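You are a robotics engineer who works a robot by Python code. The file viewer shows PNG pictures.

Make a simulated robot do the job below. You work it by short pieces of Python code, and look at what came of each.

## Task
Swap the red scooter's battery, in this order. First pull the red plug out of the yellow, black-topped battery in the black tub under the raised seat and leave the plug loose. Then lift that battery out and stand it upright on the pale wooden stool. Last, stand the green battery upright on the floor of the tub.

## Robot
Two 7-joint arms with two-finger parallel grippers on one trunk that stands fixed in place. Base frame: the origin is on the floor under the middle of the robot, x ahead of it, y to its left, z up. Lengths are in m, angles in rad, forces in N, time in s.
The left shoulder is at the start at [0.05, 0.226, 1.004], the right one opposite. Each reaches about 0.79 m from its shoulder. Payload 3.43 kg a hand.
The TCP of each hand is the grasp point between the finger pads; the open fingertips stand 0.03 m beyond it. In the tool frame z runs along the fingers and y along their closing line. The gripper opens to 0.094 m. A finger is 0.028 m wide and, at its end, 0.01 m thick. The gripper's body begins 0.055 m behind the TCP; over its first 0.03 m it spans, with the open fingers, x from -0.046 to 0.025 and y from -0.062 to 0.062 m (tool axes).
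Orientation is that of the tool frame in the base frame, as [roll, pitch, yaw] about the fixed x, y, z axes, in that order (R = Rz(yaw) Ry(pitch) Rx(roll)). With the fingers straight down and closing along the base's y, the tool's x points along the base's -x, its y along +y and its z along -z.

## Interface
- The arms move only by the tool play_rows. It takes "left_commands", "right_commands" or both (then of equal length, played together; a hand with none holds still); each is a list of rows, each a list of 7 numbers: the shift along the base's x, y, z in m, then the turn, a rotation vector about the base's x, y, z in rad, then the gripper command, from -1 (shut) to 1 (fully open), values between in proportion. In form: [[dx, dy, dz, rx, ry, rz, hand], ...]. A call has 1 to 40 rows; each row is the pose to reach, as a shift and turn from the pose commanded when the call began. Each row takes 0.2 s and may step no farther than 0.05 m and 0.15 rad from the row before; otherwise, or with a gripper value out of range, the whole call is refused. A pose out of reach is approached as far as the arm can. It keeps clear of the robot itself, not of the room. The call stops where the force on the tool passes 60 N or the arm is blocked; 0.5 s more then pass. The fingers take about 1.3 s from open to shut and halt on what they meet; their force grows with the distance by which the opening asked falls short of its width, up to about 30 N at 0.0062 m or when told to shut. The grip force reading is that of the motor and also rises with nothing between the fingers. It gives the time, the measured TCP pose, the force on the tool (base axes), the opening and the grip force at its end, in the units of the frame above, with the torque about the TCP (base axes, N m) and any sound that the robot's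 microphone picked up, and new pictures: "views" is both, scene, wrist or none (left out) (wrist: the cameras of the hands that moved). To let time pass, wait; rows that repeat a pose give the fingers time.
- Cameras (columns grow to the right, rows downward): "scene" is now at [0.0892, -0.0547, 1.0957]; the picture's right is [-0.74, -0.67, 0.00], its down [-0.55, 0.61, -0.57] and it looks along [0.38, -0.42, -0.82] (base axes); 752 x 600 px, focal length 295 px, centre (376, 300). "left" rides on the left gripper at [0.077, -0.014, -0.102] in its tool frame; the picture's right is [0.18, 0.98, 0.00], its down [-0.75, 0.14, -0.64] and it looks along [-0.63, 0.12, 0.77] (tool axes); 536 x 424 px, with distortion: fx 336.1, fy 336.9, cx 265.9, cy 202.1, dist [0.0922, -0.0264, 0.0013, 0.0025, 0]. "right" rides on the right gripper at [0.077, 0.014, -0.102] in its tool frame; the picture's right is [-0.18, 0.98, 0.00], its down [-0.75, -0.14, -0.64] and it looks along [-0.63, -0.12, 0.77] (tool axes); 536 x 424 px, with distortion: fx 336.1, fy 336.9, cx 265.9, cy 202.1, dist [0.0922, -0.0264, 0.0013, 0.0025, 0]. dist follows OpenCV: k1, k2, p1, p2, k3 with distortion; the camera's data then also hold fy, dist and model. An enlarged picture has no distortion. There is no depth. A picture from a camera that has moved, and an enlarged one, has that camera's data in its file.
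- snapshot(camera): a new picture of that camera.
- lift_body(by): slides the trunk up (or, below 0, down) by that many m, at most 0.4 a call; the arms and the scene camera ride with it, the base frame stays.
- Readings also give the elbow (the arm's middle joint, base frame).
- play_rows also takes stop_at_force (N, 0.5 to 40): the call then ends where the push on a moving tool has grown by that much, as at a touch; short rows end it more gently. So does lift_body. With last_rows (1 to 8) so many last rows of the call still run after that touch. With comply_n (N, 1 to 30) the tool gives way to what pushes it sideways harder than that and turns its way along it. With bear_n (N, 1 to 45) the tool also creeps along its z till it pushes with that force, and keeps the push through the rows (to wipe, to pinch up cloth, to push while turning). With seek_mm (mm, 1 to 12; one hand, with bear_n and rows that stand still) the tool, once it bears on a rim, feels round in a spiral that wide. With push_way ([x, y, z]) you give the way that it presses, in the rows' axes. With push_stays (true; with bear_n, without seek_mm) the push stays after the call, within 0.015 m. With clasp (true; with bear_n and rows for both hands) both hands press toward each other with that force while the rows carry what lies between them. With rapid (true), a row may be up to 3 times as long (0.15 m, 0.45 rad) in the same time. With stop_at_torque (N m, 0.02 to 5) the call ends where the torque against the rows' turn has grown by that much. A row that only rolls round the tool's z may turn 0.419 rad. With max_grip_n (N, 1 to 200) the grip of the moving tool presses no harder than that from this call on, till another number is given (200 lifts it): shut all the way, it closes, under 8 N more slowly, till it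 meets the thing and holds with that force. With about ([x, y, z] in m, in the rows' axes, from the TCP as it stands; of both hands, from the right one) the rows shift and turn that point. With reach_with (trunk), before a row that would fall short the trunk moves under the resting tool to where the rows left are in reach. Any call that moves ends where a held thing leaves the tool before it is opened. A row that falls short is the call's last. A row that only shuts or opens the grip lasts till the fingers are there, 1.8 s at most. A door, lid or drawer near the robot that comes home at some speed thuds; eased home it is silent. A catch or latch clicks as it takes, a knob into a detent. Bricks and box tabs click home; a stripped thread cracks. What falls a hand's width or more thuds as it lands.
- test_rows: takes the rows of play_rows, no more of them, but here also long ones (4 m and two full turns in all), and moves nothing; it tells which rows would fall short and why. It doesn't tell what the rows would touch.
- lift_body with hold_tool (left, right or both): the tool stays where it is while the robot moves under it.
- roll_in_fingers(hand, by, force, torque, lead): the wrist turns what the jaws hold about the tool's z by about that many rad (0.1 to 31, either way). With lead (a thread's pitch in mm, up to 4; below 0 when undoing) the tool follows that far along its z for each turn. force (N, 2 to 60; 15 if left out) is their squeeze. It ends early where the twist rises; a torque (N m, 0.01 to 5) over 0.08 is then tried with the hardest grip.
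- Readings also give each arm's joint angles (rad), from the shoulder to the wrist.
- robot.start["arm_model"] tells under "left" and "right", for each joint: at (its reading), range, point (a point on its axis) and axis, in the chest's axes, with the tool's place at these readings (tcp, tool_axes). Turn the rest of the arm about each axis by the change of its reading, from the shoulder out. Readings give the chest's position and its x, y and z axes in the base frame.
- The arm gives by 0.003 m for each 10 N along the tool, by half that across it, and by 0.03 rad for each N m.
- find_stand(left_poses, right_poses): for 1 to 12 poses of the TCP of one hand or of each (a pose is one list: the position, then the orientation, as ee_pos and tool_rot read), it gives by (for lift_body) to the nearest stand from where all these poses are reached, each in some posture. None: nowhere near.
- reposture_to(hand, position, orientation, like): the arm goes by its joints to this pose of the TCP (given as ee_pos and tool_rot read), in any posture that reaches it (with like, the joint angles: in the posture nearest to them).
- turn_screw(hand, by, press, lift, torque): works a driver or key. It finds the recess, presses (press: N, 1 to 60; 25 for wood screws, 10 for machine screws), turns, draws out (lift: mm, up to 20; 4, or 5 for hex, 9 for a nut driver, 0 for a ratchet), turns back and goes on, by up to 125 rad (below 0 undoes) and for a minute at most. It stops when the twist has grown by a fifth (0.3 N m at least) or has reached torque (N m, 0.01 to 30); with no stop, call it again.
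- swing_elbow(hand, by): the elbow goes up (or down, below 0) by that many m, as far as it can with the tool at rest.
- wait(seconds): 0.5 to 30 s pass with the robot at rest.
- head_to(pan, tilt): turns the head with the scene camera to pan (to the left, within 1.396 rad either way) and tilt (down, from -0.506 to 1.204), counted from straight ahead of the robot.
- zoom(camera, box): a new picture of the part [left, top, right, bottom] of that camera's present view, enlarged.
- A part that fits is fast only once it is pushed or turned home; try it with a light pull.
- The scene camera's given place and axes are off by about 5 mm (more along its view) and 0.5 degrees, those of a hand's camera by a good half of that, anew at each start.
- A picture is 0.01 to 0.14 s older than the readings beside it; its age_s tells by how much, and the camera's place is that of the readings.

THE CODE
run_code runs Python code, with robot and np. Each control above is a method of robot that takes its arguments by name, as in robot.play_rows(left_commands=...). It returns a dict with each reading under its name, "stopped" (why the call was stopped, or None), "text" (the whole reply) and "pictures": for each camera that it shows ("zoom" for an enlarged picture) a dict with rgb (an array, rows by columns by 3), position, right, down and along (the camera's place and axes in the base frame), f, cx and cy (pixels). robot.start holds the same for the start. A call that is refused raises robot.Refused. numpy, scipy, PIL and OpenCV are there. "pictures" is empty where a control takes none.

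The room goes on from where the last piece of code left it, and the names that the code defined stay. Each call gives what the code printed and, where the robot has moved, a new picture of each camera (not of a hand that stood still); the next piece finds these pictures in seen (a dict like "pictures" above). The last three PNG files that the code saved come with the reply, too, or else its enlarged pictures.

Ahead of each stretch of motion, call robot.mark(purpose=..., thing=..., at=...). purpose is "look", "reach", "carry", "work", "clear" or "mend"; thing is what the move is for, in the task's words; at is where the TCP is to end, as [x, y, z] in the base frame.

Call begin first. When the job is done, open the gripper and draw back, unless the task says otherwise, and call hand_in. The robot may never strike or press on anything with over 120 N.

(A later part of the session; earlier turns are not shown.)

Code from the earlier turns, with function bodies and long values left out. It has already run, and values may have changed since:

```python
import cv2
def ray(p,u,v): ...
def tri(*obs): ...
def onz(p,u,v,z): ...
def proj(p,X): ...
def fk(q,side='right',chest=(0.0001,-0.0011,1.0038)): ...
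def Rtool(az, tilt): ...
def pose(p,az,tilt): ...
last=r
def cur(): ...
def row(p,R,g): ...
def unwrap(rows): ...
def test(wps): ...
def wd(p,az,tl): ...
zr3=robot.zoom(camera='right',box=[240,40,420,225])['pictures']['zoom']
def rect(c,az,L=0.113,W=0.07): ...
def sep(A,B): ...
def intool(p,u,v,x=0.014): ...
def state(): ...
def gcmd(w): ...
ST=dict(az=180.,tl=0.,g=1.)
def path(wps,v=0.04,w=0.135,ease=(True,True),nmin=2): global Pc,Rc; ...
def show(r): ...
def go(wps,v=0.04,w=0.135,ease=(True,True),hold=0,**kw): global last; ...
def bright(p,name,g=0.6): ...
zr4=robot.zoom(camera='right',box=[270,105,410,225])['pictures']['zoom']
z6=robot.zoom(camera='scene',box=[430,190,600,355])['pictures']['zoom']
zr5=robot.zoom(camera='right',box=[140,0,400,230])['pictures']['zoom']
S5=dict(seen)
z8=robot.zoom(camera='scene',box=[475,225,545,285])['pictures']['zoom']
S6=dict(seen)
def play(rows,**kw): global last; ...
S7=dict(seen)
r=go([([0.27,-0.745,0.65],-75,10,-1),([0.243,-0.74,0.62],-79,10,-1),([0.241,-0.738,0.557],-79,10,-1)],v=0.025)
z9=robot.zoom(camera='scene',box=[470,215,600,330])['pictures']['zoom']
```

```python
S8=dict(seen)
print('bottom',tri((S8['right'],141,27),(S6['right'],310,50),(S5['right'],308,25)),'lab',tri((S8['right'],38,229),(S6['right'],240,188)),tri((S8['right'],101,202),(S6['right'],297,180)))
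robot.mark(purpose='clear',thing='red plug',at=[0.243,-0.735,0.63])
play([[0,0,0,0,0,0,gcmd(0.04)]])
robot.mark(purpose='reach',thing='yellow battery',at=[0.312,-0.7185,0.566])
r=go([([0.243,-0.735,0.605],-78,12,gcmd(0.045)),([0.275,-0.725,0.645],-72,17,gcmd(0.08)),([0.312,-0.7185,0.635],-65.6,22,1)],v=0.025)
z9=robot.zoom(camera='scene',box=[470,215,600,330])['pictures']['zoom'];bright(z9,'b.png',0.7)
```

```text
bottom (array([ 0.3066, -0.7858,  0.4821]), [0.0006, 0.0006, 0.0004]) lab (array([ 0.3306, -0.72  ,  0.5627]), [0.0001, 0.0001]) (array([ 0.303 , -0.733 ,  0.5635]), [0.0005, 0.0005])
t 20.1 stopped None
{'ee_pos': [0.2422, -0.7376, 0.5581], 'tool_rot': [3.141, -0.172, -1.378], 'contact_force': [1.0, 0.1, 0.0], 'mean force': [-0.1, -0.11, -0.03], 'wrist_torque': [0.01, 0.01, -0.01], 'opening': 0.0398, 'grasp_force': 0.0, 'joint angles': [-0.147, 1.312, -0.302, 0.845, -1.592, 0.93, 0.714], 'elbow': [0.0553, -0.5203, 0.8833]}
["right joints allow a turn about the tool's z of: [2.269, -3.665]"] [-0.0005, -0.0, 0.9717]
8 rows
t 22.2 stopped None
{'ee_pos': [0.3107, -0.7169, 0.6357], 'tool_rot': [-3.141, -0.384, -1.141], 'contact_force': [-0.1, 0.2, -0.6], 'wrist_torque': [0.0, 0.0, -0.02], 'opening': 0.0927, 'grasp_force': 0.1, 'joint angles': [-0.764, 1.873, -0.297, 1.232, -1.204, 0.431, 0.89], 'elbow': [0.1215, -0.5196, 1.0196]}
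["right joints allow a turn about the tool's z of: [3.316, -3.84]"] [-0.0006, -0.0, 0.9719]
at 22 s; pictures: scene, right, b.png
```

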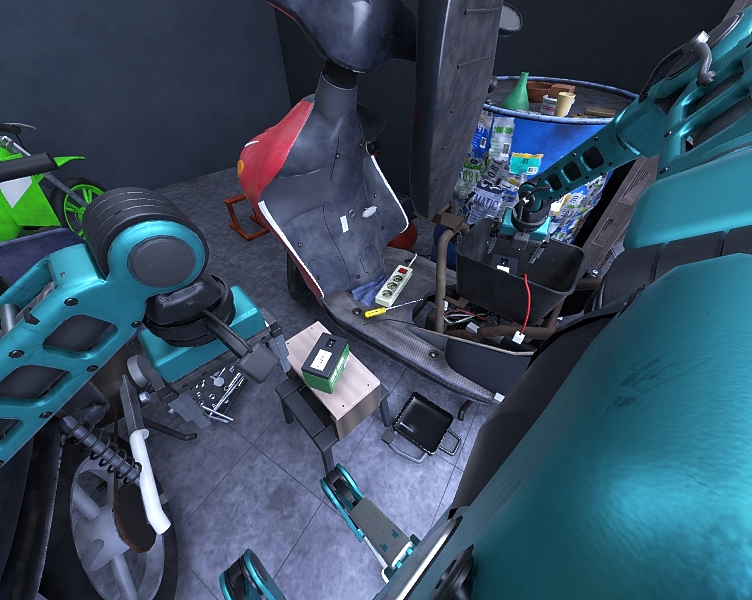

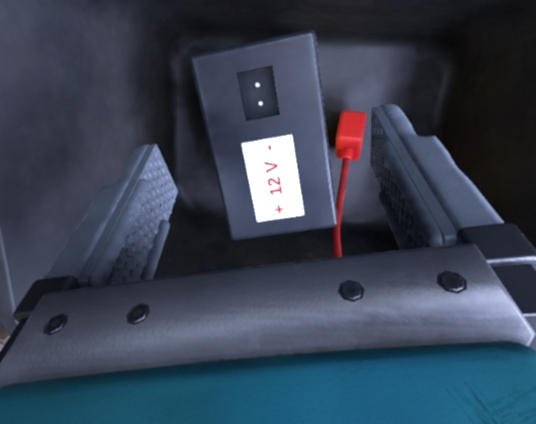

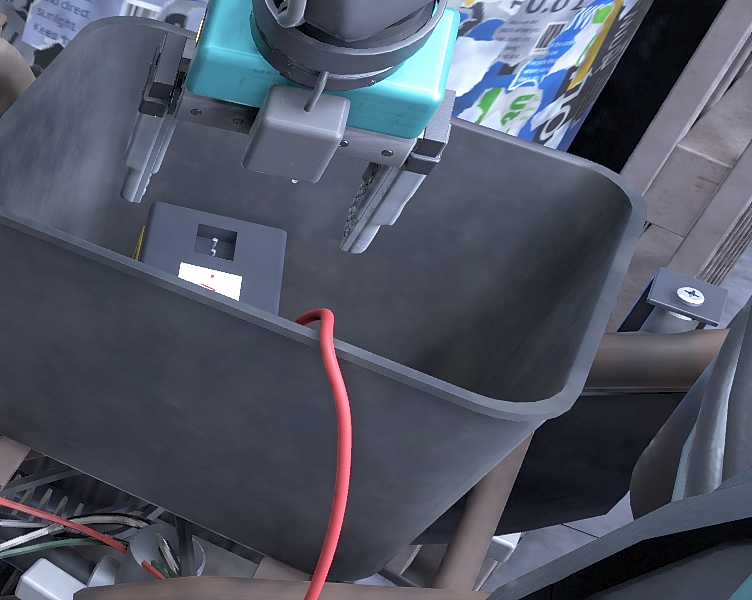

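```python
S9=dict(seen)
zr9=robot.zoom(camera='right',box=[130,20,430,260])['pictures']['zoom'];bright(zr9,'a.png',0.6)
def label_corners(p,thr=200):
    g=p['rgb'].min(2);m=(g>thr).astype(np.uint8)
    m=cv2.morphologyEx(m,cv2.MORPH_CLOSE,np.ones((5,5),np.uint8))
    cs,_=cv2.findContours(m,cv2.RETR_EXTERNAL,cv2.CHAIN_APPROX_NONE)
    return [cv2.approxPolyDP(c,5,True)[:,0].tolist() for c in sorted(cs,key=cv2.contourArea,reverse=True)[:2] if cv2.contourArea(c)>200]
for S in (S5,S6,S8,S9): print(label_corners(S['right']))
print(tri((S8['right'],38,229),(S9['right'],241,142)),tri((S8['right'],101,202),(S9['right'],292,134)))
for zz in (0.563,0.567):
    C=np.array([onz(S9['right'],*uv,zz) for uv in [(191,57),(315,31),(336,226),(231,240)]]);print(C.tolist(),C.mean(0),np.linalg.norm(np.roll(C,-1,0)-C,axis=1))
    d=C[0]+C[1]-C[2]-C[3];print(np.degrees(np.arctan2(d[1],d[0])))
    L=[onz(S9['right'],*uv,zz) for uv in [(241,142),(292,134),(304,215),(257,222)]];print(np.linalg.norm(np.roll(L,-1,0)-L,axis=1))
for zz in (0.5,0.525,0.55): print(zz,onz(S9['right'],341,111,zz),onz(S9['right'],366,112,zz))
```

```text
[[[0, 40], [0, 64], [28, 126], [48, 127], [23, 101], [28, 91], [42, 106], [37, 86], [7, 66], [7, 53], [19, 48]], [[295, 119], [278, 123], [288, 184], [303, 182]]]
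[[[294, 180], [271, 186], [286, 257], [307, 253]], [[240, 189], [257, 257], [274, 258], [260, 191]]]
[[[38, 228], [94, 286], [157, 277], [100, 203]], [[474, 301], [509, 304], [535, 335], [507, 298]]]
[[[291, 135], [242, 143], [257, 221], [303, 214]]]
(array([ 0.3317, -0.7199,  0.5618]), [0.0005, 0.0005]) (array([ 0.3044, -0.7323,  0.5612]), [0.0001, 0.0001])
[[0.3681, -0.7572, 0.563], [0.3076, -0.7849, 0.563], [0.2631, -0.6858, 0.563], [0.3238, -0.6581, 0.563]] [ 0.31565 -0.7215   0.563  ] [0.06653976 0.10863268 0.06672166 0.10855091]
-65.866079564631
[0.02982097 0.04967293 0.02961419 0.05042668]
[[0.367, -0.7571, 0.567], [0.3077, -0.7843, 0.567], [0.2641, -0.6872, 0.567], [0.3235, -0.6601, 0.567]] [ 0.315575 -0.722175  0.567   ] [0.06524055 0.10643951 0.06528989 0.10630734]
-65.83242511356062
[0.02919127 0.04872966 0.02903412 0.04935109]
0.5 [ 0.2725 -0.7502  0.5   ] [ 0.2551 -0.7538  0.5   ]
0.525 [ 0.2763 -0.7506  0.525 ] [ 0.2606 -0.7539  0.525 ]
0.55 [ 0.2801 -0.751   0.55  ] [ 0.2661 -0.7539  0.55  ]
at 22 s; pictures: a.png
```

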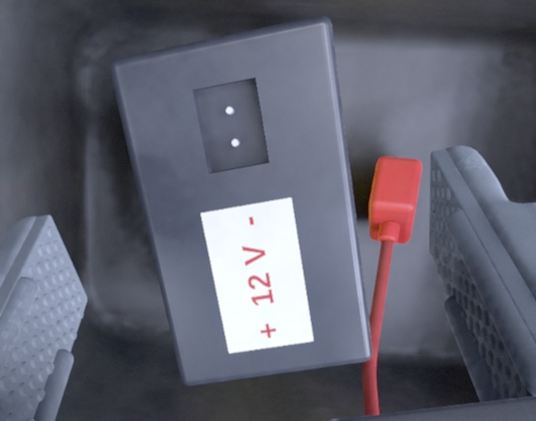

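```python
robot.mark(purpose='reach',thing='yellow battery',at=[0.3132,-0.7164,0.56])
r=go([([0.313,-0.7164,0.60],-65.8,22,gcmd(0.086)),([0.3132,-0.7164,0.56],-65.8,22,gcmd(0.084))],v=0.022,views='wrist')
S10=r['pictures']
if r['stopped'] is None and np.linalg.norm(r['right_contact_force'])<4:
    play([[0,0,0,0,0,0,-1]])
bright(S10['right'],'a.png',0.7)
```

```text
NOT RUN 6 right hand would fall short: row 4, 5, 6 (row 4: joint 1 at its end (1 is at the shoulder); short by 0.017 m and 0.0 rad; another posture of the arm reaches the last pose; with reach_with the robot looks for a place from which the rows are in reach)
Traceback (most recent call last):
  File "code25", line 4, in <module>
    S10=r['pictures']
        ~^^^^^^^^^^^^
TypeError: 'NoneType' object is not subscriptable
at 22 s; pictures: scene
```

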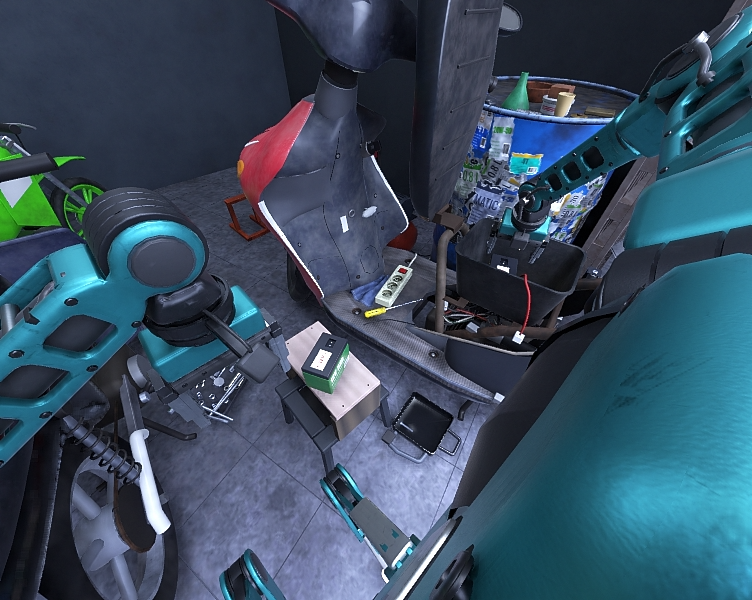

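```python
last=robot.swing_elbow(hand='right',by=-0.11);show(last)
Pc,Rc=cur()
w=[([0.3132,-0.7164,0.56],-65.8,22)]
print(test(w))
w+=[([0.3132,-0.7164,0.76],-65.8,22),([0.33,-0.55,0.77],-65,22),([0.45,-0.38,0.70],-63,22),([0.575,-0.24,0.58],-61,22),([0.5765,-0.239,0.469],-61,22)]
print(test(w))
```

```text
t 25.1 stopped None
{'ee_pos': [0.3106, -0.7183, 0.637], 'tool_rot': [-3.141, -0.384, -1.141], 'contact_force': [0.2, -0.4, -0.2], 'wrist_torque': [-0.05, -0.03, -0.02], 'opening': 0.0927, 'grasp_force': 0.1, 'joint angles': [0.476, 1.592, -1.1, 1.225, -1.686, 0.733, 0.951], 'elbow': [0.0624, -0.5302, 0.967]}
['right hand out of reach, approached as far as the arm can: row 1'] [0.0001, 0.0004, 0.972]
every row is in reach
every row is in reach
at 25 s; pictures: scene
```

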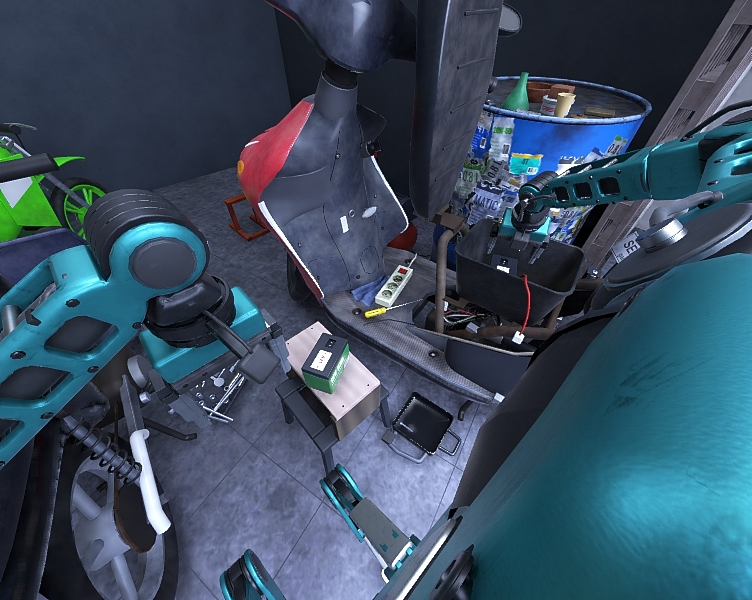

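```python
robot.mark(purpose='reach',thing='yellow battery',at=[0.3132,-0.7164,0.56])
r=go([([0.313,-0.7164,0.60],-65.8,22,gcmd(0.086)),([0.3132,-0.7164,0.56],-65.8,22,gcmd(0.084))],v=0.022,views='wrist')
S10=r['pictures']
if r['stopped'] is None and np.linalg.norm(r['right_contact_force'])<4 and np.linalg.norm(cur()[0]-[0.3132,-0.7164,0.56])<0.005:
    play([[0,0,0,0,0,0,-1]])
bright(S10['right'],'a.png',0.7)
```

```text
6 rows
t 27.0 stopped None
{'ee_pos': [0.3138, -0.7167, 0.5587], 'tool_rot': [3.14, -0.384, -1.149], 'contact_force': [-0.2, -0.2, -0.4], 'wrist_torque': [0.03, 0.01, 0.03], 'opening': 0.0833, 'grasp_force': 0.0, 'joint angles': [0.431, 1.391, -1.121, 1.021, -1.724, 0.634, 0.937], 'elbow': [0.088, -0.5203, 0.9138]}
["right joints allow a turn about the tool's z of: [1.92, -3.84]"] [0.0001, 0.0003, 0.972]
t 28.0 stopped None
{'ee_pos': [0.3131, -0.7171, 0.5577], 'tool_rot': [3.139, -0.384, -1.149], 'contact_force': [-2.1, -2.9, 0.2], 'mean force': [-1.27, -1.35, -0.24], 'wrist_torque': [0.06, -0.04, 0.04], 'opening': 0.0747, 'grasp_force': 29.4, 'joint angles': [0.431, 1.391, -1.122, 1.021, -1.726, 0.635, 0.939], 'elbow': [0.0909, -0.5239, 0.9109]}
["right joints allow a turn about the tool's z of: [1.92, -3.84]"] [0.0, 0.0002, 0.972]
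at 28 s; pictures: scene, right, a.png
```

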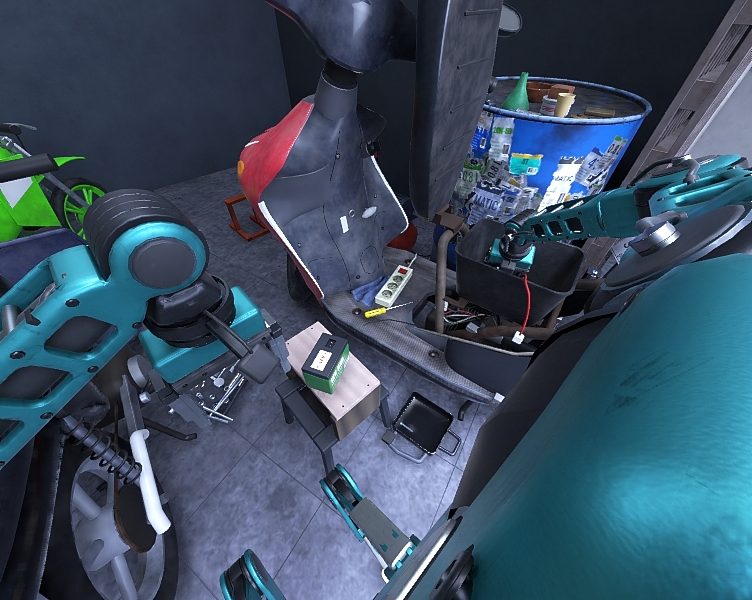

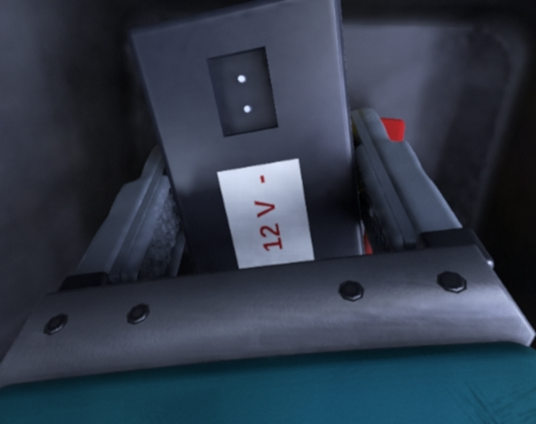

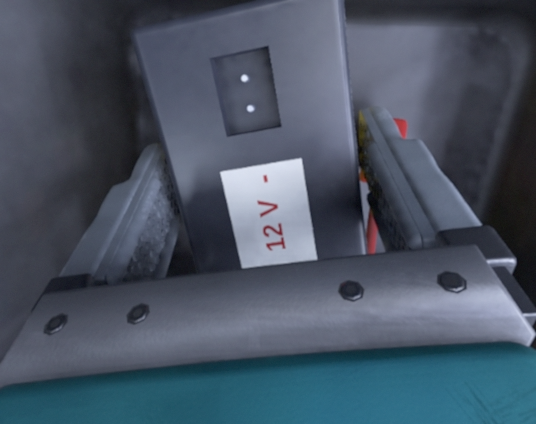

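```python
S11=dict(seen);Pg,Rg=cur()
for uv in [(130,33),(185,240),(338,5),(362,240)]:
    print(Rg.T@(onz(S11['right'],*uv,0.563)-Pg))
print(label_corners(S11['right'],120))
robot.mark(purpose='carry',thing='yellow battery',at=[0.577,-0.237,0.466])
r=go([([0.315,-0.715,0.60],-65.8,22,-1),([0.315,-0.713,0.70],-65.8,22,-1),([0.315,-0.70,0.765],-65.8,22,-1)],v=0.022)
print(label_corners(r['pictures']['right'],150) if r['pictures'] else '')
z9=robot.zoom(camera='scene',box=[440,150,620,330])['pictures']['zoom'];bright(z9,'b.png',0.7)
```

```text
[ 0.05576215 -0.03232759  0.0167311 ]
[-0.01195116 -0.03291351 -0.01063063]
[0.05175109 0.03325272 0.01528042]
[-0.02083492  0.03436907 -0.01404576]
[[[298, 159], [217, 172], [240, 267], [313, 258]], [[535, 337], [496, 286], [459, 288], [412, 303], [510, 318], [527, 344]]]
12 rows
t 31.0 stopped None
{'ee_pos': [0.3157, -0.6995, 0.7643], 'tool_rot': [3.136, -0.38, -1.15], 'contact_force': [-0.1, 0.5, -15.7], 'wrist_torque': [0.04, 0.03, 0.01], 'opening': 0.0746, 'grasp_force': 29.3, 'joint angles': [0.539, 1.826, -0.922, 1.457, -1.63, 1.004, 0.963], 'elbow': [0.0292, -0.5262, 1.0313]}
["right joints allow a turn about the tool's z of: [1.92, -3.84]"] [-0.0002, -0.0012, 0.9731]
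at 31 s; pictures: scene, right, b.png
```

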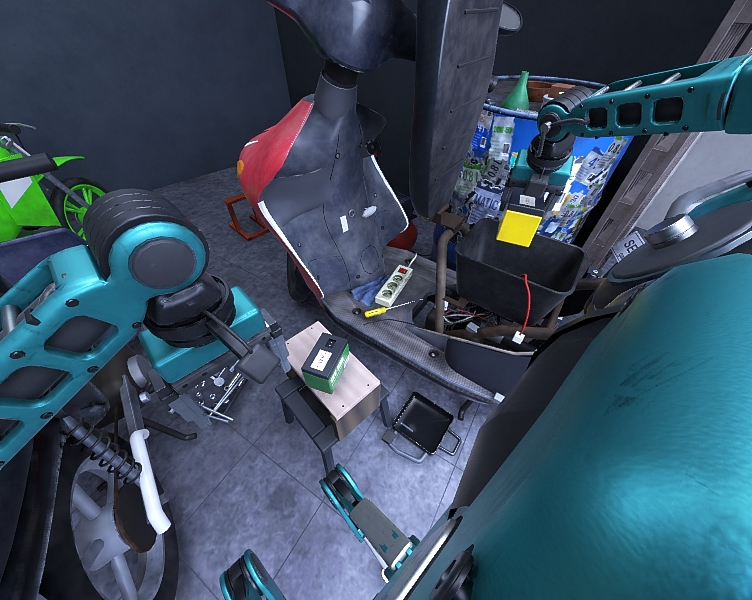

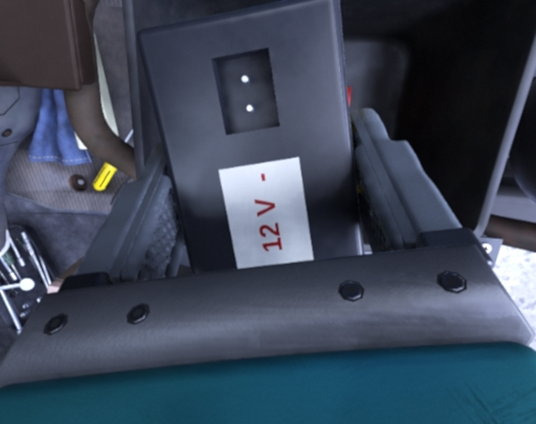

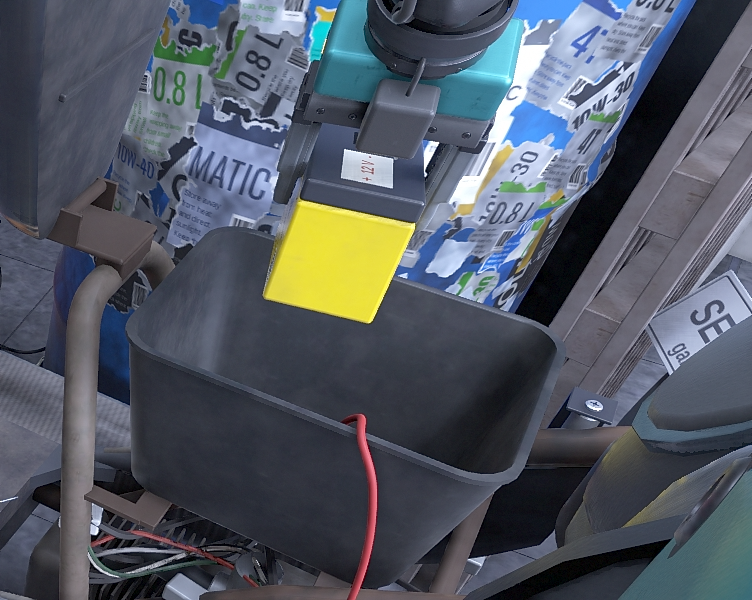

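```python
S12=dict(seen)
SH=np.array([0.05,-0.2256,0.972]);print(wd([0.578,-0.236,0.466],-61,22))
r=go([([0.33,-0.56,0.765],-65,22,-1),([0.42,-0.41,0.715],-63.5,22,-1),([0.535,-0.285,0.635],-62,22,-1),([0.576,-0.238,0.575],-61,22,-1),([0.578,-0.236,0.52],-61,22,-1)],v=0.033)
if r:
    zl4=robot.zoom(camera='left',box=[10,20,230,215])['pictures']['zoom']
    z10=robot.zoom(camera='scene',box=[255,280,395,420])['pictures']['zoom']
```

```text
0.5958318668417206
22 rows
t 36.7 stopped None
{'ee_pos': [0.5786, -0.2358, 0.5204], 'tool_rot': [-3.138, -0.387, -1.064], 'contact_force': [0.6, 0.4, -15.8], 'wrist_torque': [0.03, 0.02, -0.03], 'opening': 0.0746, 'grasp_force': 29.3, 'joint angles': [0.916, 0.269, -1.185, 0.791, -2.557, 1.272, 1.679], 'elbow': [0.2867, -0.2877, 0.7966]}
["right joints allow a turn about the tool's z of: [1.396, -4.887]"] [0.0011, -0.0011, 0.9731]
at 37 s; pictures: scene, right, 134_zoom.png, 135_zoom.png
```

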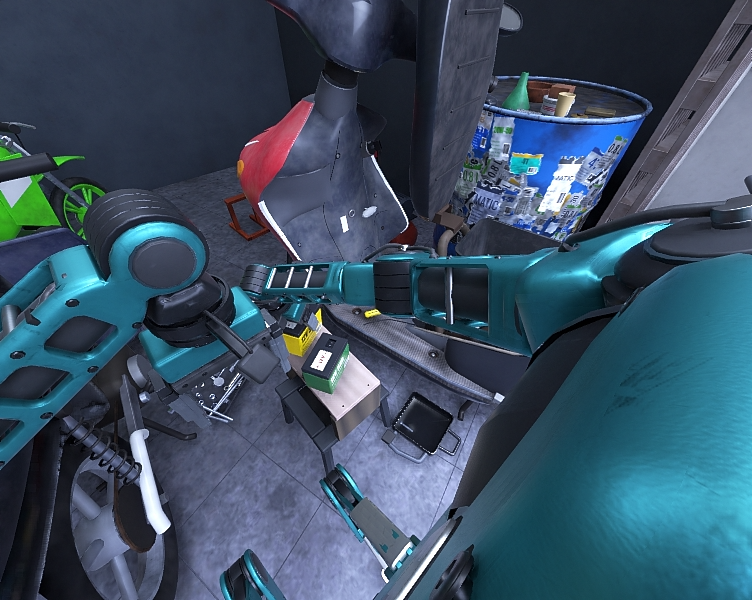

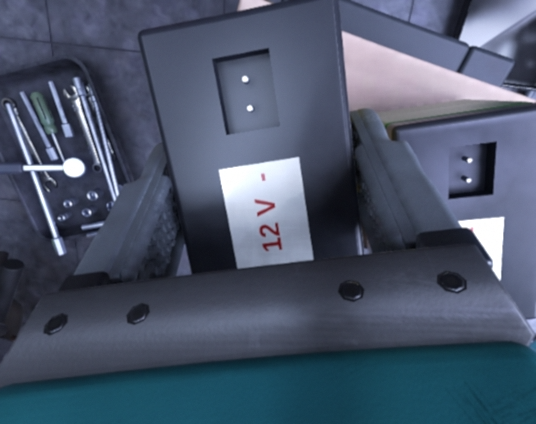

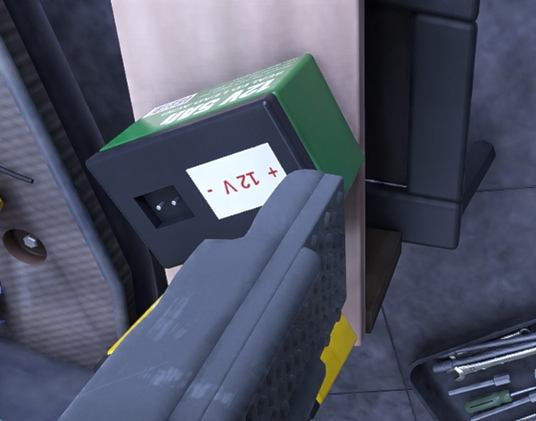

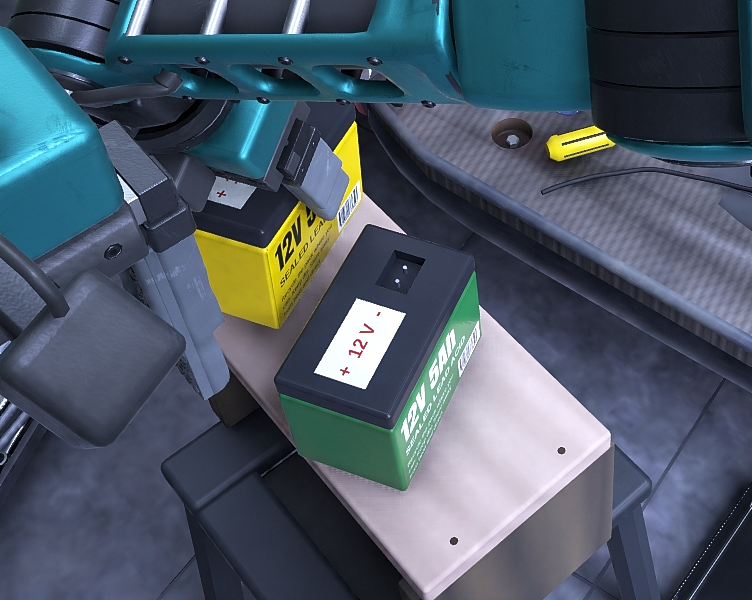

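```python
S13=dict(seen);Pc,Rc=cur();p=S13['right']
print('pins',tri((p,470,160),(zl4,159,207),(zr3,241,309)),tri((p,469,180),(zl4,174,203),(zr3,255,301)))
print('lab2',tri((p,503,217),(zl4,186,168),(zr3,271,271)))
for zz in (0.468,0.472):
    for uv in [(392,126),(470,160),(469,180),(503,217),(535,108)]:
        X=onz(p,*uv,zz);print(zz,uv,X,(Rc.T@(X-Pc)).round(4))
print('edge',[onz(p,*uv,0.391) for uv in [(343,31),(530,99),(238,10),(245,0)]])
print('scene yellow bottom',[onz(z10,*uv,0.445) for uv in [(278,330),(219,313),(362,200)]],'green bottom',[onz(z10,*uv,0.391) for uv in [(403,491),(299,456),(481,350)]],'edge',[onz(z10,*uv,0.391) for uv in [(228,360),(400,566)]])
print(test([([0.5786,-0.2358,0.462],-61,22)]),test([([0.5786,-0.2358,0.455],-61,22)]))
```

```text
pins (array([ 0.4921, -0.271 ,  0.4739]), [0.0016, 0.0019, 0.0031]) (array([ 0.4877, -0.2621,  0.4741]), [0.0014, 0.0017, 0.0027])
lab2 (array([ 0.4651, -0.2511,  0.476 ]), [0.0014, 0.0015, 0.0026])
0.468 (392, 126) [ 0.5298 -0.2726  0.468 ] [-0.0119  0.0607  0.0515]
0.468 (470, 160) [ 0.488  -0.2696  0.468 ] [-0.0331  0.0958  0.0427]
0.468 (469, 180) [ 0.4833 -0.2605  0.468 ] [-0.0426  0.0955  0.0389]
0.468 (503, 217) [ 0.4588 -0.2487  0.468 ] [-0.0632  0.1111  0.0304]
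0.468 (535, 108) [ 0.4745 -0.2998  0.468 ] [-0.0148  0.1223  0.0501]
0.472 (392, 126) [ 0.531  -0.2726  0.472 ] [-0.0099  0.0597  0.048 ]
0.472 (470, 160) [ 0.4901 -0.2697  0.472 ] [-0.0306  0.094   0.0395]
0.472 (469, 180) [ 0.4856 -0.2608  0.472 ] [-0.0398  0.0936  0.0357]
0.472 (503, 217) [ 0.4616 -0.2493  0.472 ] [-0.0599  0.1089  0.0275]
0.472 (535, 108) [ 0.477  -0.2992  0.472 ] [-0.0126  0.1198  0.0467]
edge [array([ 0.5635, -0.3169,  0.391 ]), array([ 0.4333, -0.3157,  0.391 ]), array([ 0.6332, -0.3066,  0.391 ]), array([ 0.6305, -0.3133,  0.391 ])]
scene yellow bottom [array([ 0.5322, -0.2036,  0.445 ]), array([ 0.5661, -0.1845,  0.445 ]), array([ 0.5788, -0.2972,  0.445 ])] green bottom [array([ 0.427 , -0.2086,  0.391 ]), array([ 0.4863, -0.177 ,  0.391 ]), array([ 0.4694, -0.3015,  0.391 ])] edge [array([ 0.5714, -0.1811,  0.391 ]), array([ 0.3927, -0.1808,  0.391 ])]
every row is in reach every row is in reach
at 37 s; pictures: scene
```

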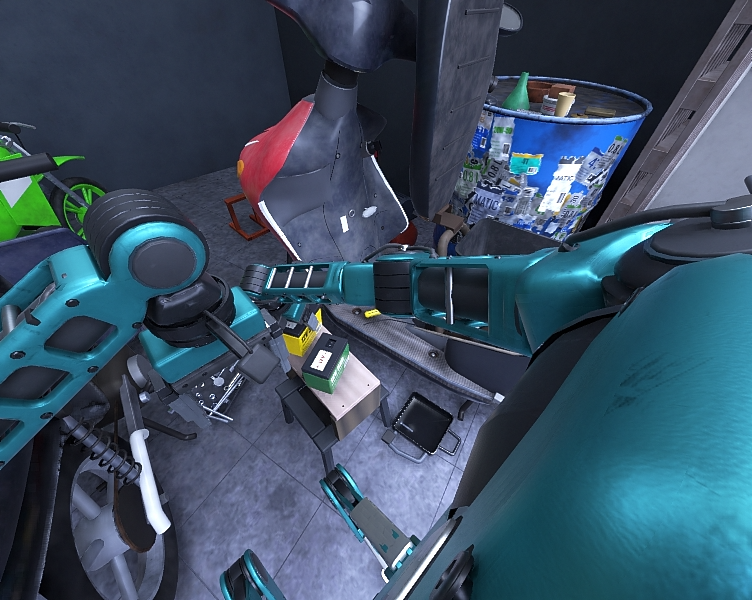

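```python
robot.mark(purpose='carry',thing='yellow battery',at=[0.578,-0.238,0.467])
rows=[[-0.0003*k,-0.0025*k,dz,0,0,0,-1] for k,dz in [(0.4,-0.01),(0.8,-0.02),(1,-0.03),(1,-0.04),(1,-0.044),(1,-0.047),(1,-0.0495),(1,-0.052),(1,-0.054),(1,-0.056),(1,-0.058),(1,-0.06),(1,-0.062)]]
play(rows,stop_at_force=11)
z10=robot.zoom(camera='scene',box=[255,280,395,420])['pictures']['zoom']
```

```text
t 39.8 stopped stopped in row 9 (right hand): the force on the tool changed by as much as was asked; the commanded pose now lies on the row's line, as far along as the tool got
{'ee_pos': [0.5766, -0.2378, 0.4705], 'tool_rot': [-3.14, -0.389, -1.064], 'contact_force': [-1.1, -0.6, -13.3], 'wrist_torque': [0.04, 0.04, -0.03], 'opening': 0.0745, 'grasp_force': 29.6, 'joint angles': [0.908, 0.122, -1.22, 0.449, -2.543, 1.063, 1.62], 'elbow': [0.2938, -0.2446, 0.7942]}
["right joints allow a turn about the tool's z of: [1.396, -4.712]", "stopped in row 9 (right hand): the force on the tool changed by as much as was asked; the commanded pose now lies on the row's line, as far along as the tool got"] [0.0001, 0.0005, 0.9748]
at 40 s; pictures: scene, right, 141_zoom.png
```

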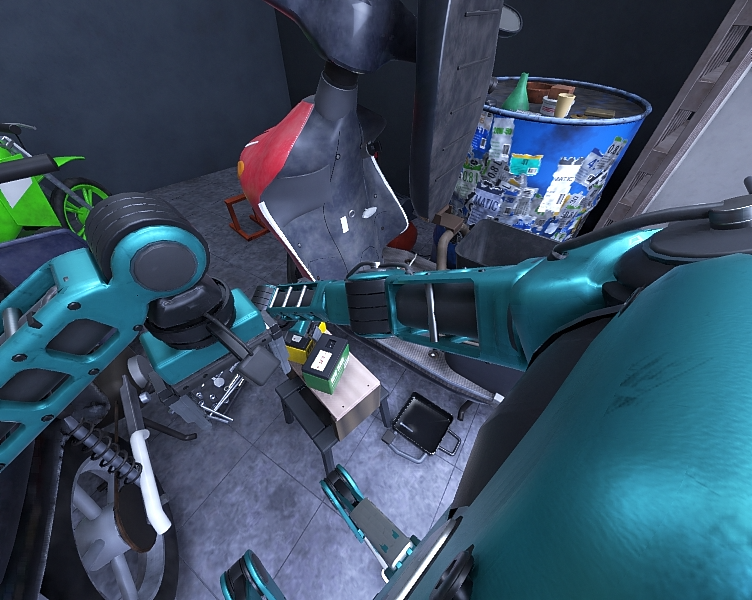

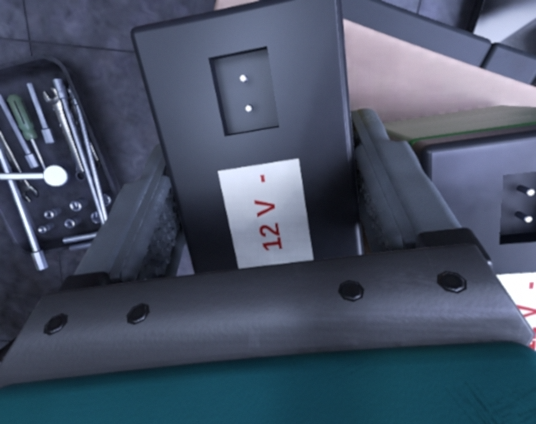

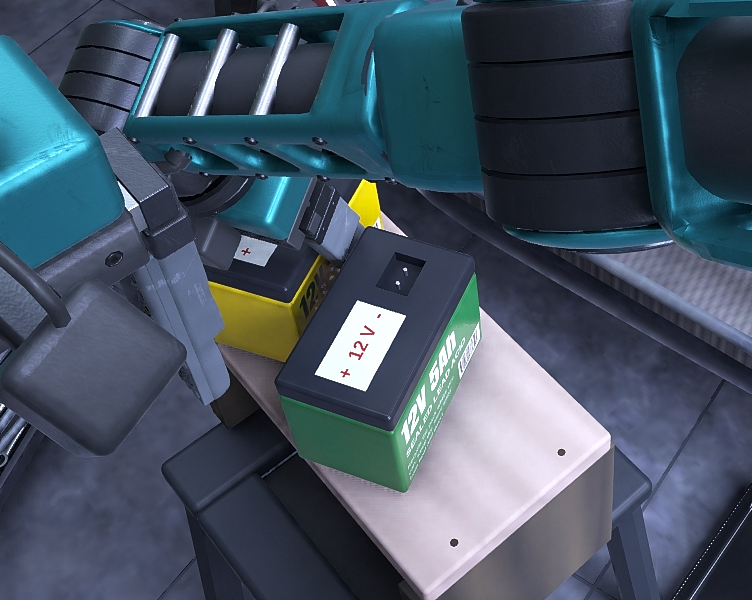

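```python
S14=dict(seen)
robot.mark(purpose='clear',thing='yellow battery',at=[0.577,-0.237,0.53])
play([[0.0005,0,-0.002,0,0,0,-1],[0.0005,0,-0.002,0,0,0,gcmd(0.080)]])
if abs(last['right_contact_force'][2])<4:
    P=cur()[0]
    robot.mark(purpose='reach',thing='green battery',at=[0.474,-0.236,0.47])
    g=gcmd(0.080)
    r=go([([P[0],P[1],0.495],-61,22,g),([P[0],P[1],0.522],-61,22,g),([0.53,-0.237,0.548],-61.5,18,gcmd(0.082)),([0.474,-0.236,0.535],-62.3,14,gcmd(0.083))],v=0.022)
z10=robot.zoom(camera='scene',box=[255,280,395,420])['pictures']['zoom']
```

```text
t 41.3 stopped None
{'ee_pos': [0.5779, -0.2396, 0.4695], 'tool_rot': [-3.131, -0.388, -1.071], 'contact_force': [-0.6, 0.2, 0.1], 'wrist_torque': [-0.01, 0.01, -0.02], 'opening': 0.0796, 'grasp_force': 0.0, 'joint angles': [0.913, 0.098, -1.215, 0.391, -2.534, 1.028, 1.599], 'elbow': [0.2933, -0.2355, 0.7937]}
["right joints allow a turn about the tool's z of: [1.396, -4.712]"] [-0.0001, 0.0001, 0.9753]
10 rows
t 43.8 stopped None
{'ee_pos': [0.4743, -0.2337, 0.5362], 'tool_rot': [3.135, -0.249, -1.082], 'contact_force': [-0.1, -0.3, -0.9], 'wrist_torque': [0.0, 0.02, 0.01], 'opening': 0.0826, 'grasp_force': 0.2, 'joint angles': [0.778, 0.595, -1.204, 1.429, -2.426, 1.447, 1.899], 'elbow': [0.2413, -0.3802, 0.7898]}
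["right joints allow a turn about the tool's z of: [1.396, -5.236]"] [-0.0004, -0.0005, 0.9728]
at 44 s; pictures: scene, right, 146_zoom.png
```

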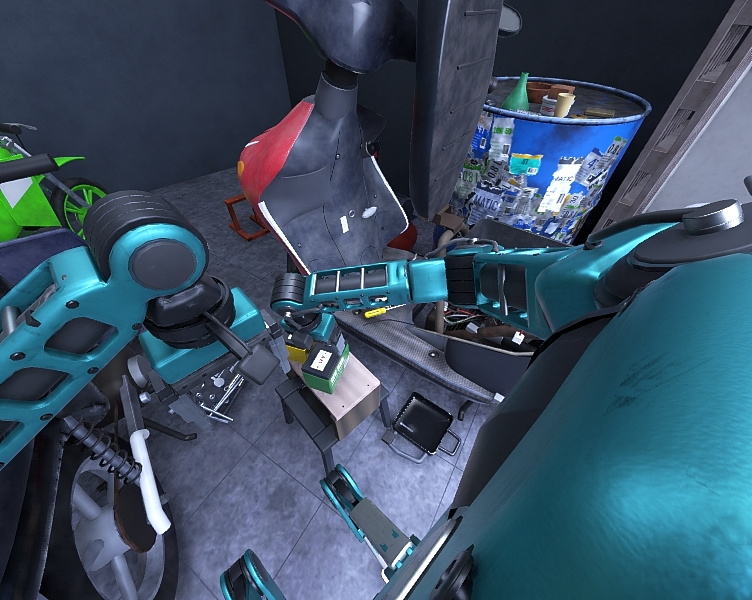

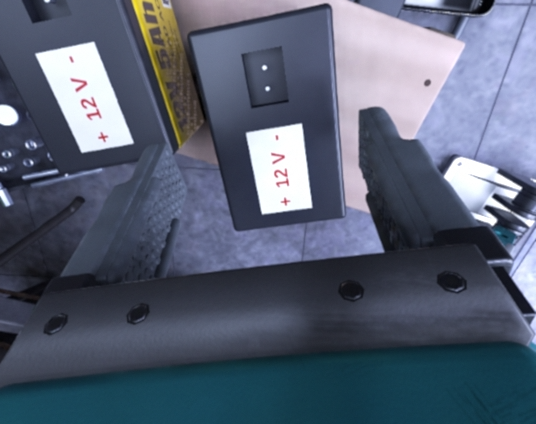

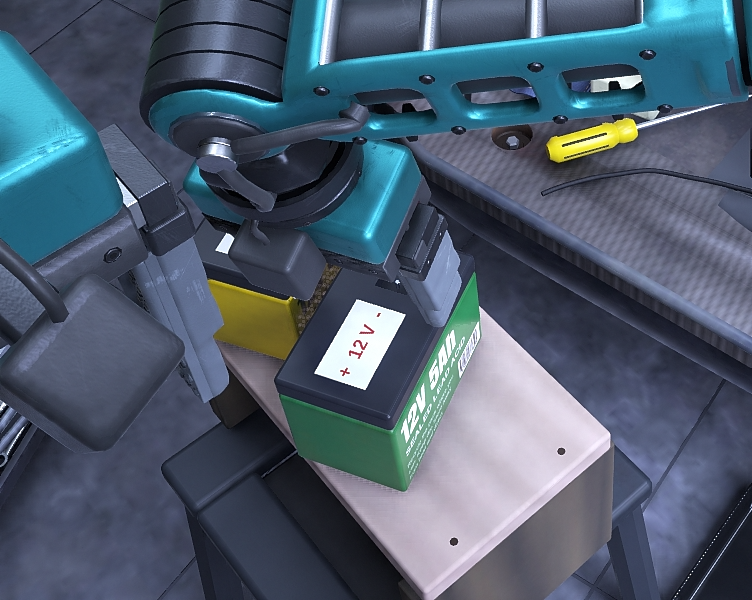

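```python
S15=dict(seen);p=S15['right'];Pc,Rc=cur()
zr15=robot.zoom(camera='right',box=[30,0,360,260])['pictures']['zoom'];bright(zr15,'a.png',0.7)
print(label_corners(p,210))
print(tri((p,302,123),(S13['right'],503,217)),tri((p,246,132),(S14['right'],493,273)))
for zz in (0.472,0.475):
    C=np.array([onz(p,*uv,zz) for uv in [(187,33),(331,4),(345,217),(235,231)]]);print(C.tolist(),C.mean(0),np.linalg.norm(np.roll(C,-1,0)-C,axis=1))
    d=C[0]+C[1]-C[2]-C[3];print(np.degrees(np.arctan2(d[1],d[0])),[round(float((c-Pc)@Rc[:,1]),4) for c in C])
    Y=[onz(p,*uv,zz) for uv in [(166,153),(118,0),(62,174)]];u=d/np.linalg.norm(d)
    print('yellow',Y,[(round(float((c-C.mean(0))@Rc[:,1]),4),round(float((c-C.mean(0))@u),4)) for c in Y])
w=[([0.474,-0.236,0.47],-62.3,14),([0.474,-0.236,0.57],-62.3,14),([0.40,-0.40,0.70],-66,14),([0.33,-0.56,0.77],-72,14),([0.33,-0.71,0.76],-77,14),([0.33,-0.71,0.555],-77,14)]
print(test(w))
```

```text
[[[93, 42], [36, 54], [82, 151], [132, 142]], [[336, 0], [351, 9], [343, 29], [351, 41], [428, 69], [432, 92], [399, 92], [399, 112], [418, 122], [413, 137], [464, 44], [397, 21], [395, 30], [381, 28], [377, 19], [383, 16]]]
(array([ 0.461 , -0.2494,  0.471 ]), [0.0003, 0.0003]) (array([ 0.4883, -0.238 ,  0.476 ]), [0.001, 0.001])
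[[0.5284, -0.2724, 0.472], [0.4676, -0.3036, 0.472], [0.4169, -0.2048, 0.472], [0.4775, -0.1734, 0.472]] [ 0.4726  -0.23855  0.472  ] [0.06833798 0.11104922 0.06825189 0.11131851]
-62.81269410651221 [-0.0301, 0.0382, 0.0368, -0.0315]
yellow [array([ 0.528 , -0.2101,  0.472 ]), array([ 0.561 , -0.2753,  0.472 ]), array([ 0.5826, -0.1783,  0.472 ])] [(-0.0623, 0.0), (-0.0609, 0.0731), (-0.1254, -0.0033)]
[[0.5277, -0.2726, 0.475], [0.4679, -0.3033, 0.475], [0.418, -0.2061, 0.475], [0.4777, -0.1753, 0.475]] [ 0.472825 -0.239325  0.475   ] [0.06722001 0.10926047 0.06717686 0.10939511]
-62.8138489321715 [-0.0294, 0.0378, 0.0364, -0.0307]
yellow [array([ 0.5273, -0.2114,  0.475 ]), array([ 0.5598, -0.2754,  0.475 ]), array([ 0.5809, -0.18  ,  0.475 ])] [(-0.0612, 0.0), (-0.06, 0.0718), (-0.1233, -0.0034)]
every row is in reach
at 44 s; pictures: scene, a.png
```

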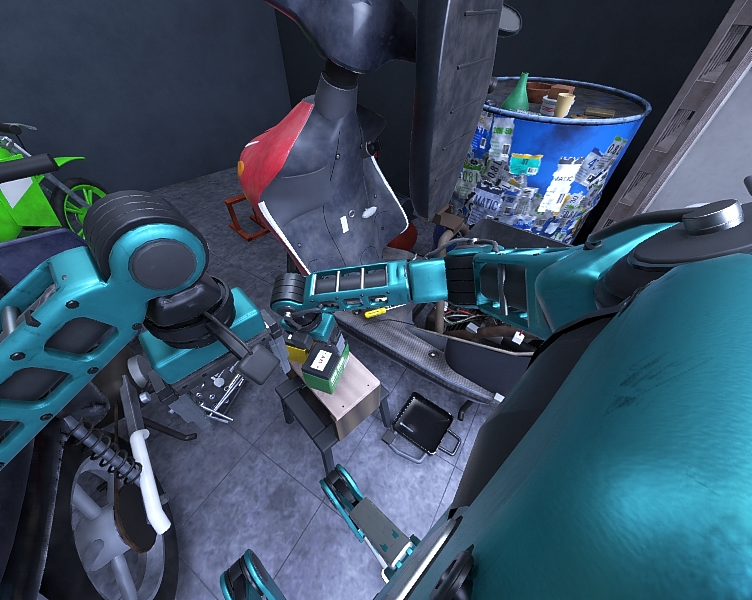

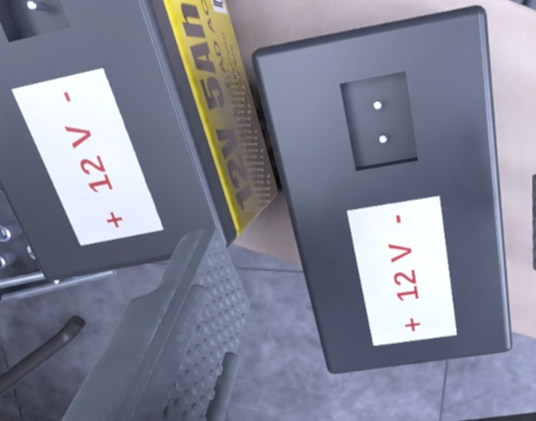

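```python
robot.mark(purpose='reach',thing='green battery',at=[0.4718,-0.2366,0.469])
g=gcmd(0.083)
r=go([([0.4718,-0.2362,0.512],-62.8,14,g),([0.4718,-0.2362,0.469],-62.8,14,g)],v=0.02,stop_at_force=8,views='wrist')
S16=r['pictures']
if r['stopped'] is None and np.linalg.norm(r['right_contact_force'])<4:
    play([[0,0,0,0,0,0,-1]])
bright(S16['right'],'a.png',0.8)
```

```text
6 rows
t 46.9 stopped None
{'ee_pos': [0.4716, -0.2379, 0.4693], 'tool_rot': [-3.14, -0.245, -1.092], 'contact_force': [-0.2, -0.1, 0.6], 'wrist_torque': [-0.01, -0.01, 0.01], 'opening': 0.0826, 'grasp_force': 0.1, 'joint angles': [0.709, 0.515, -1.234, 1.22, -2.482, 1.269, 1.874], 'elbow': [0.2327, -0.3575, 0.7702]}
["right joints allow a turn about the tool's z of: [1.396, -5.236]"] [-0.0004, -0.0005, 0.9728]
t 48.0 stopped None
{'ee_pos': [0.4719, -0.2376, 0.4693], 'tool_rot': [-3.14, -0.243, -1.102], 'contact_force': [-0.6, -0.1, -0.1], 'mean force': [0.43, 0.12, -0.1], 'wrist_torque': [0.02, 0.01, -0.01], 'opening': 0.0744, 'grasp_force': 30.3, 'joint angles': [0.709, 0.513, -1.232, 1.218, -2.482, 1.271, 1.881], 'elbow': [0.2324, -0.3571, 0.7716]}
["right joints allow a turn about the tool's z of: [1.396, -5.236]"] [-0.0004, -0.0005, 0.9728]
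at 48 s; pictures: scene, right, a.png
```

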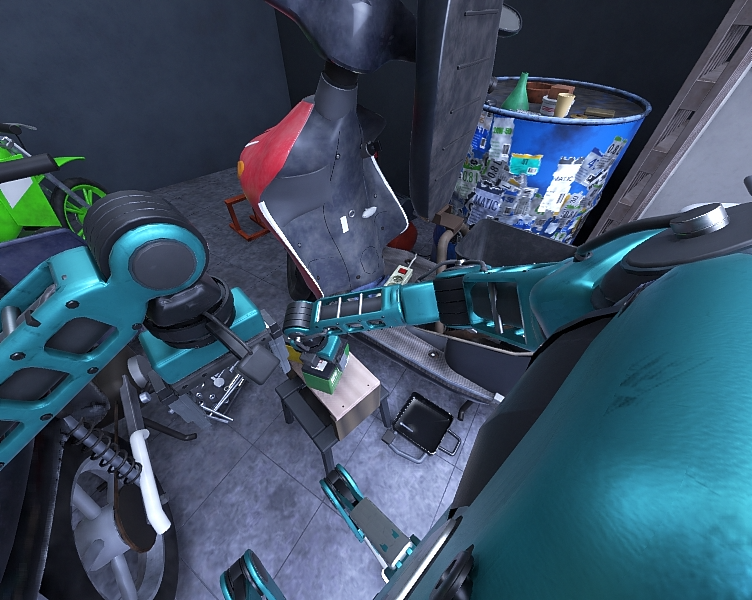

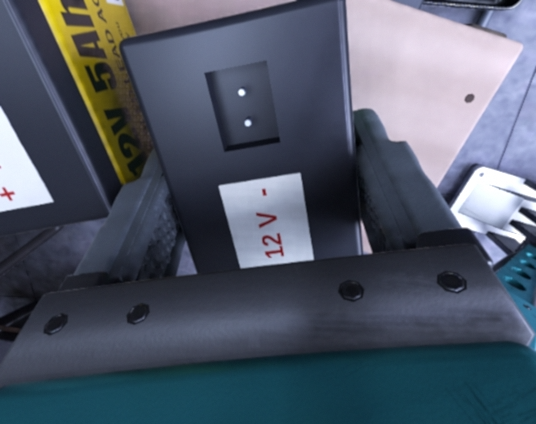

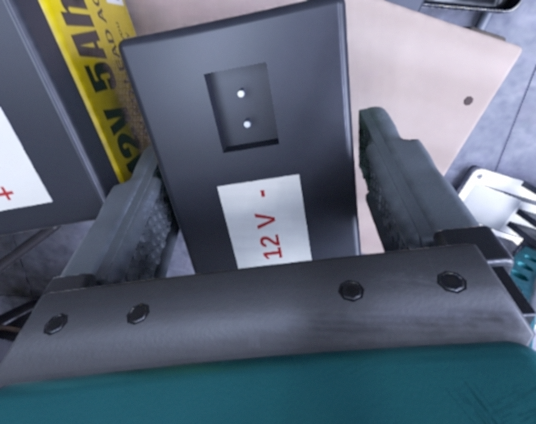

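```python
S17=dict(seen)
print('plug seen after lift',onz(S12['right'],351,88,0.523),onz(S12['right'],350,105,0.523))
robot.mark(purpose='carry',thing='green battery',at=[0.329,-0.713,0.558])
r=go([([0.470,-0.238,0.51],-63,14,-1),([0.455,-0.26,0.59],-63.5,14,-1),([0.385,-0.41,0.715],-68,14,-1),([0.33,-0.55,0.768],-73,14,-1),([0.328,-0.69,0.765],-77,14,-1),([0.329,-0.713,0.725],-77,14,-1)],v=0.032)
if r:
    bright(r['pictures']['right'] if r['pictures'] else robot.snapshot(camera='right')['pictures']['right'],'a.png',0.55)
    z11=robot.zoom(camera='scene',box=[440,160,620,330])['pictures']['zoom'];bright(z11,'b.png',0.7)
```

```text
plug seen after lift [ 0.2565 -0.7513  0.523 ] [ 0.252  -0.7357  0.523 ]
24 rows
t 53.9 stopped None
{'ee_pos': [0.3308, -0.713, 0.723], 'tool_rot': [-3.14, -0.239, -1.341], 'contact_force': [0.3, 0.3, -15.5], 'wrist_torque': [0.04, 0.01, 0.02], 'opening': 0.0744, 'grasp_force': 30.0, 'joint angles': [0.663, 1.581, -0.906, 1.157, -1.667, 1.21, 0.967], 'elbow': [0.0679, -0.5325, 0.9696]}
["right joints allow a turn about the tool's z of: [1.92, -3.84]"] [0.0004, -0.0003, 0.9745]
at 54 s; pictures: scene, right, a.png, b.png
```

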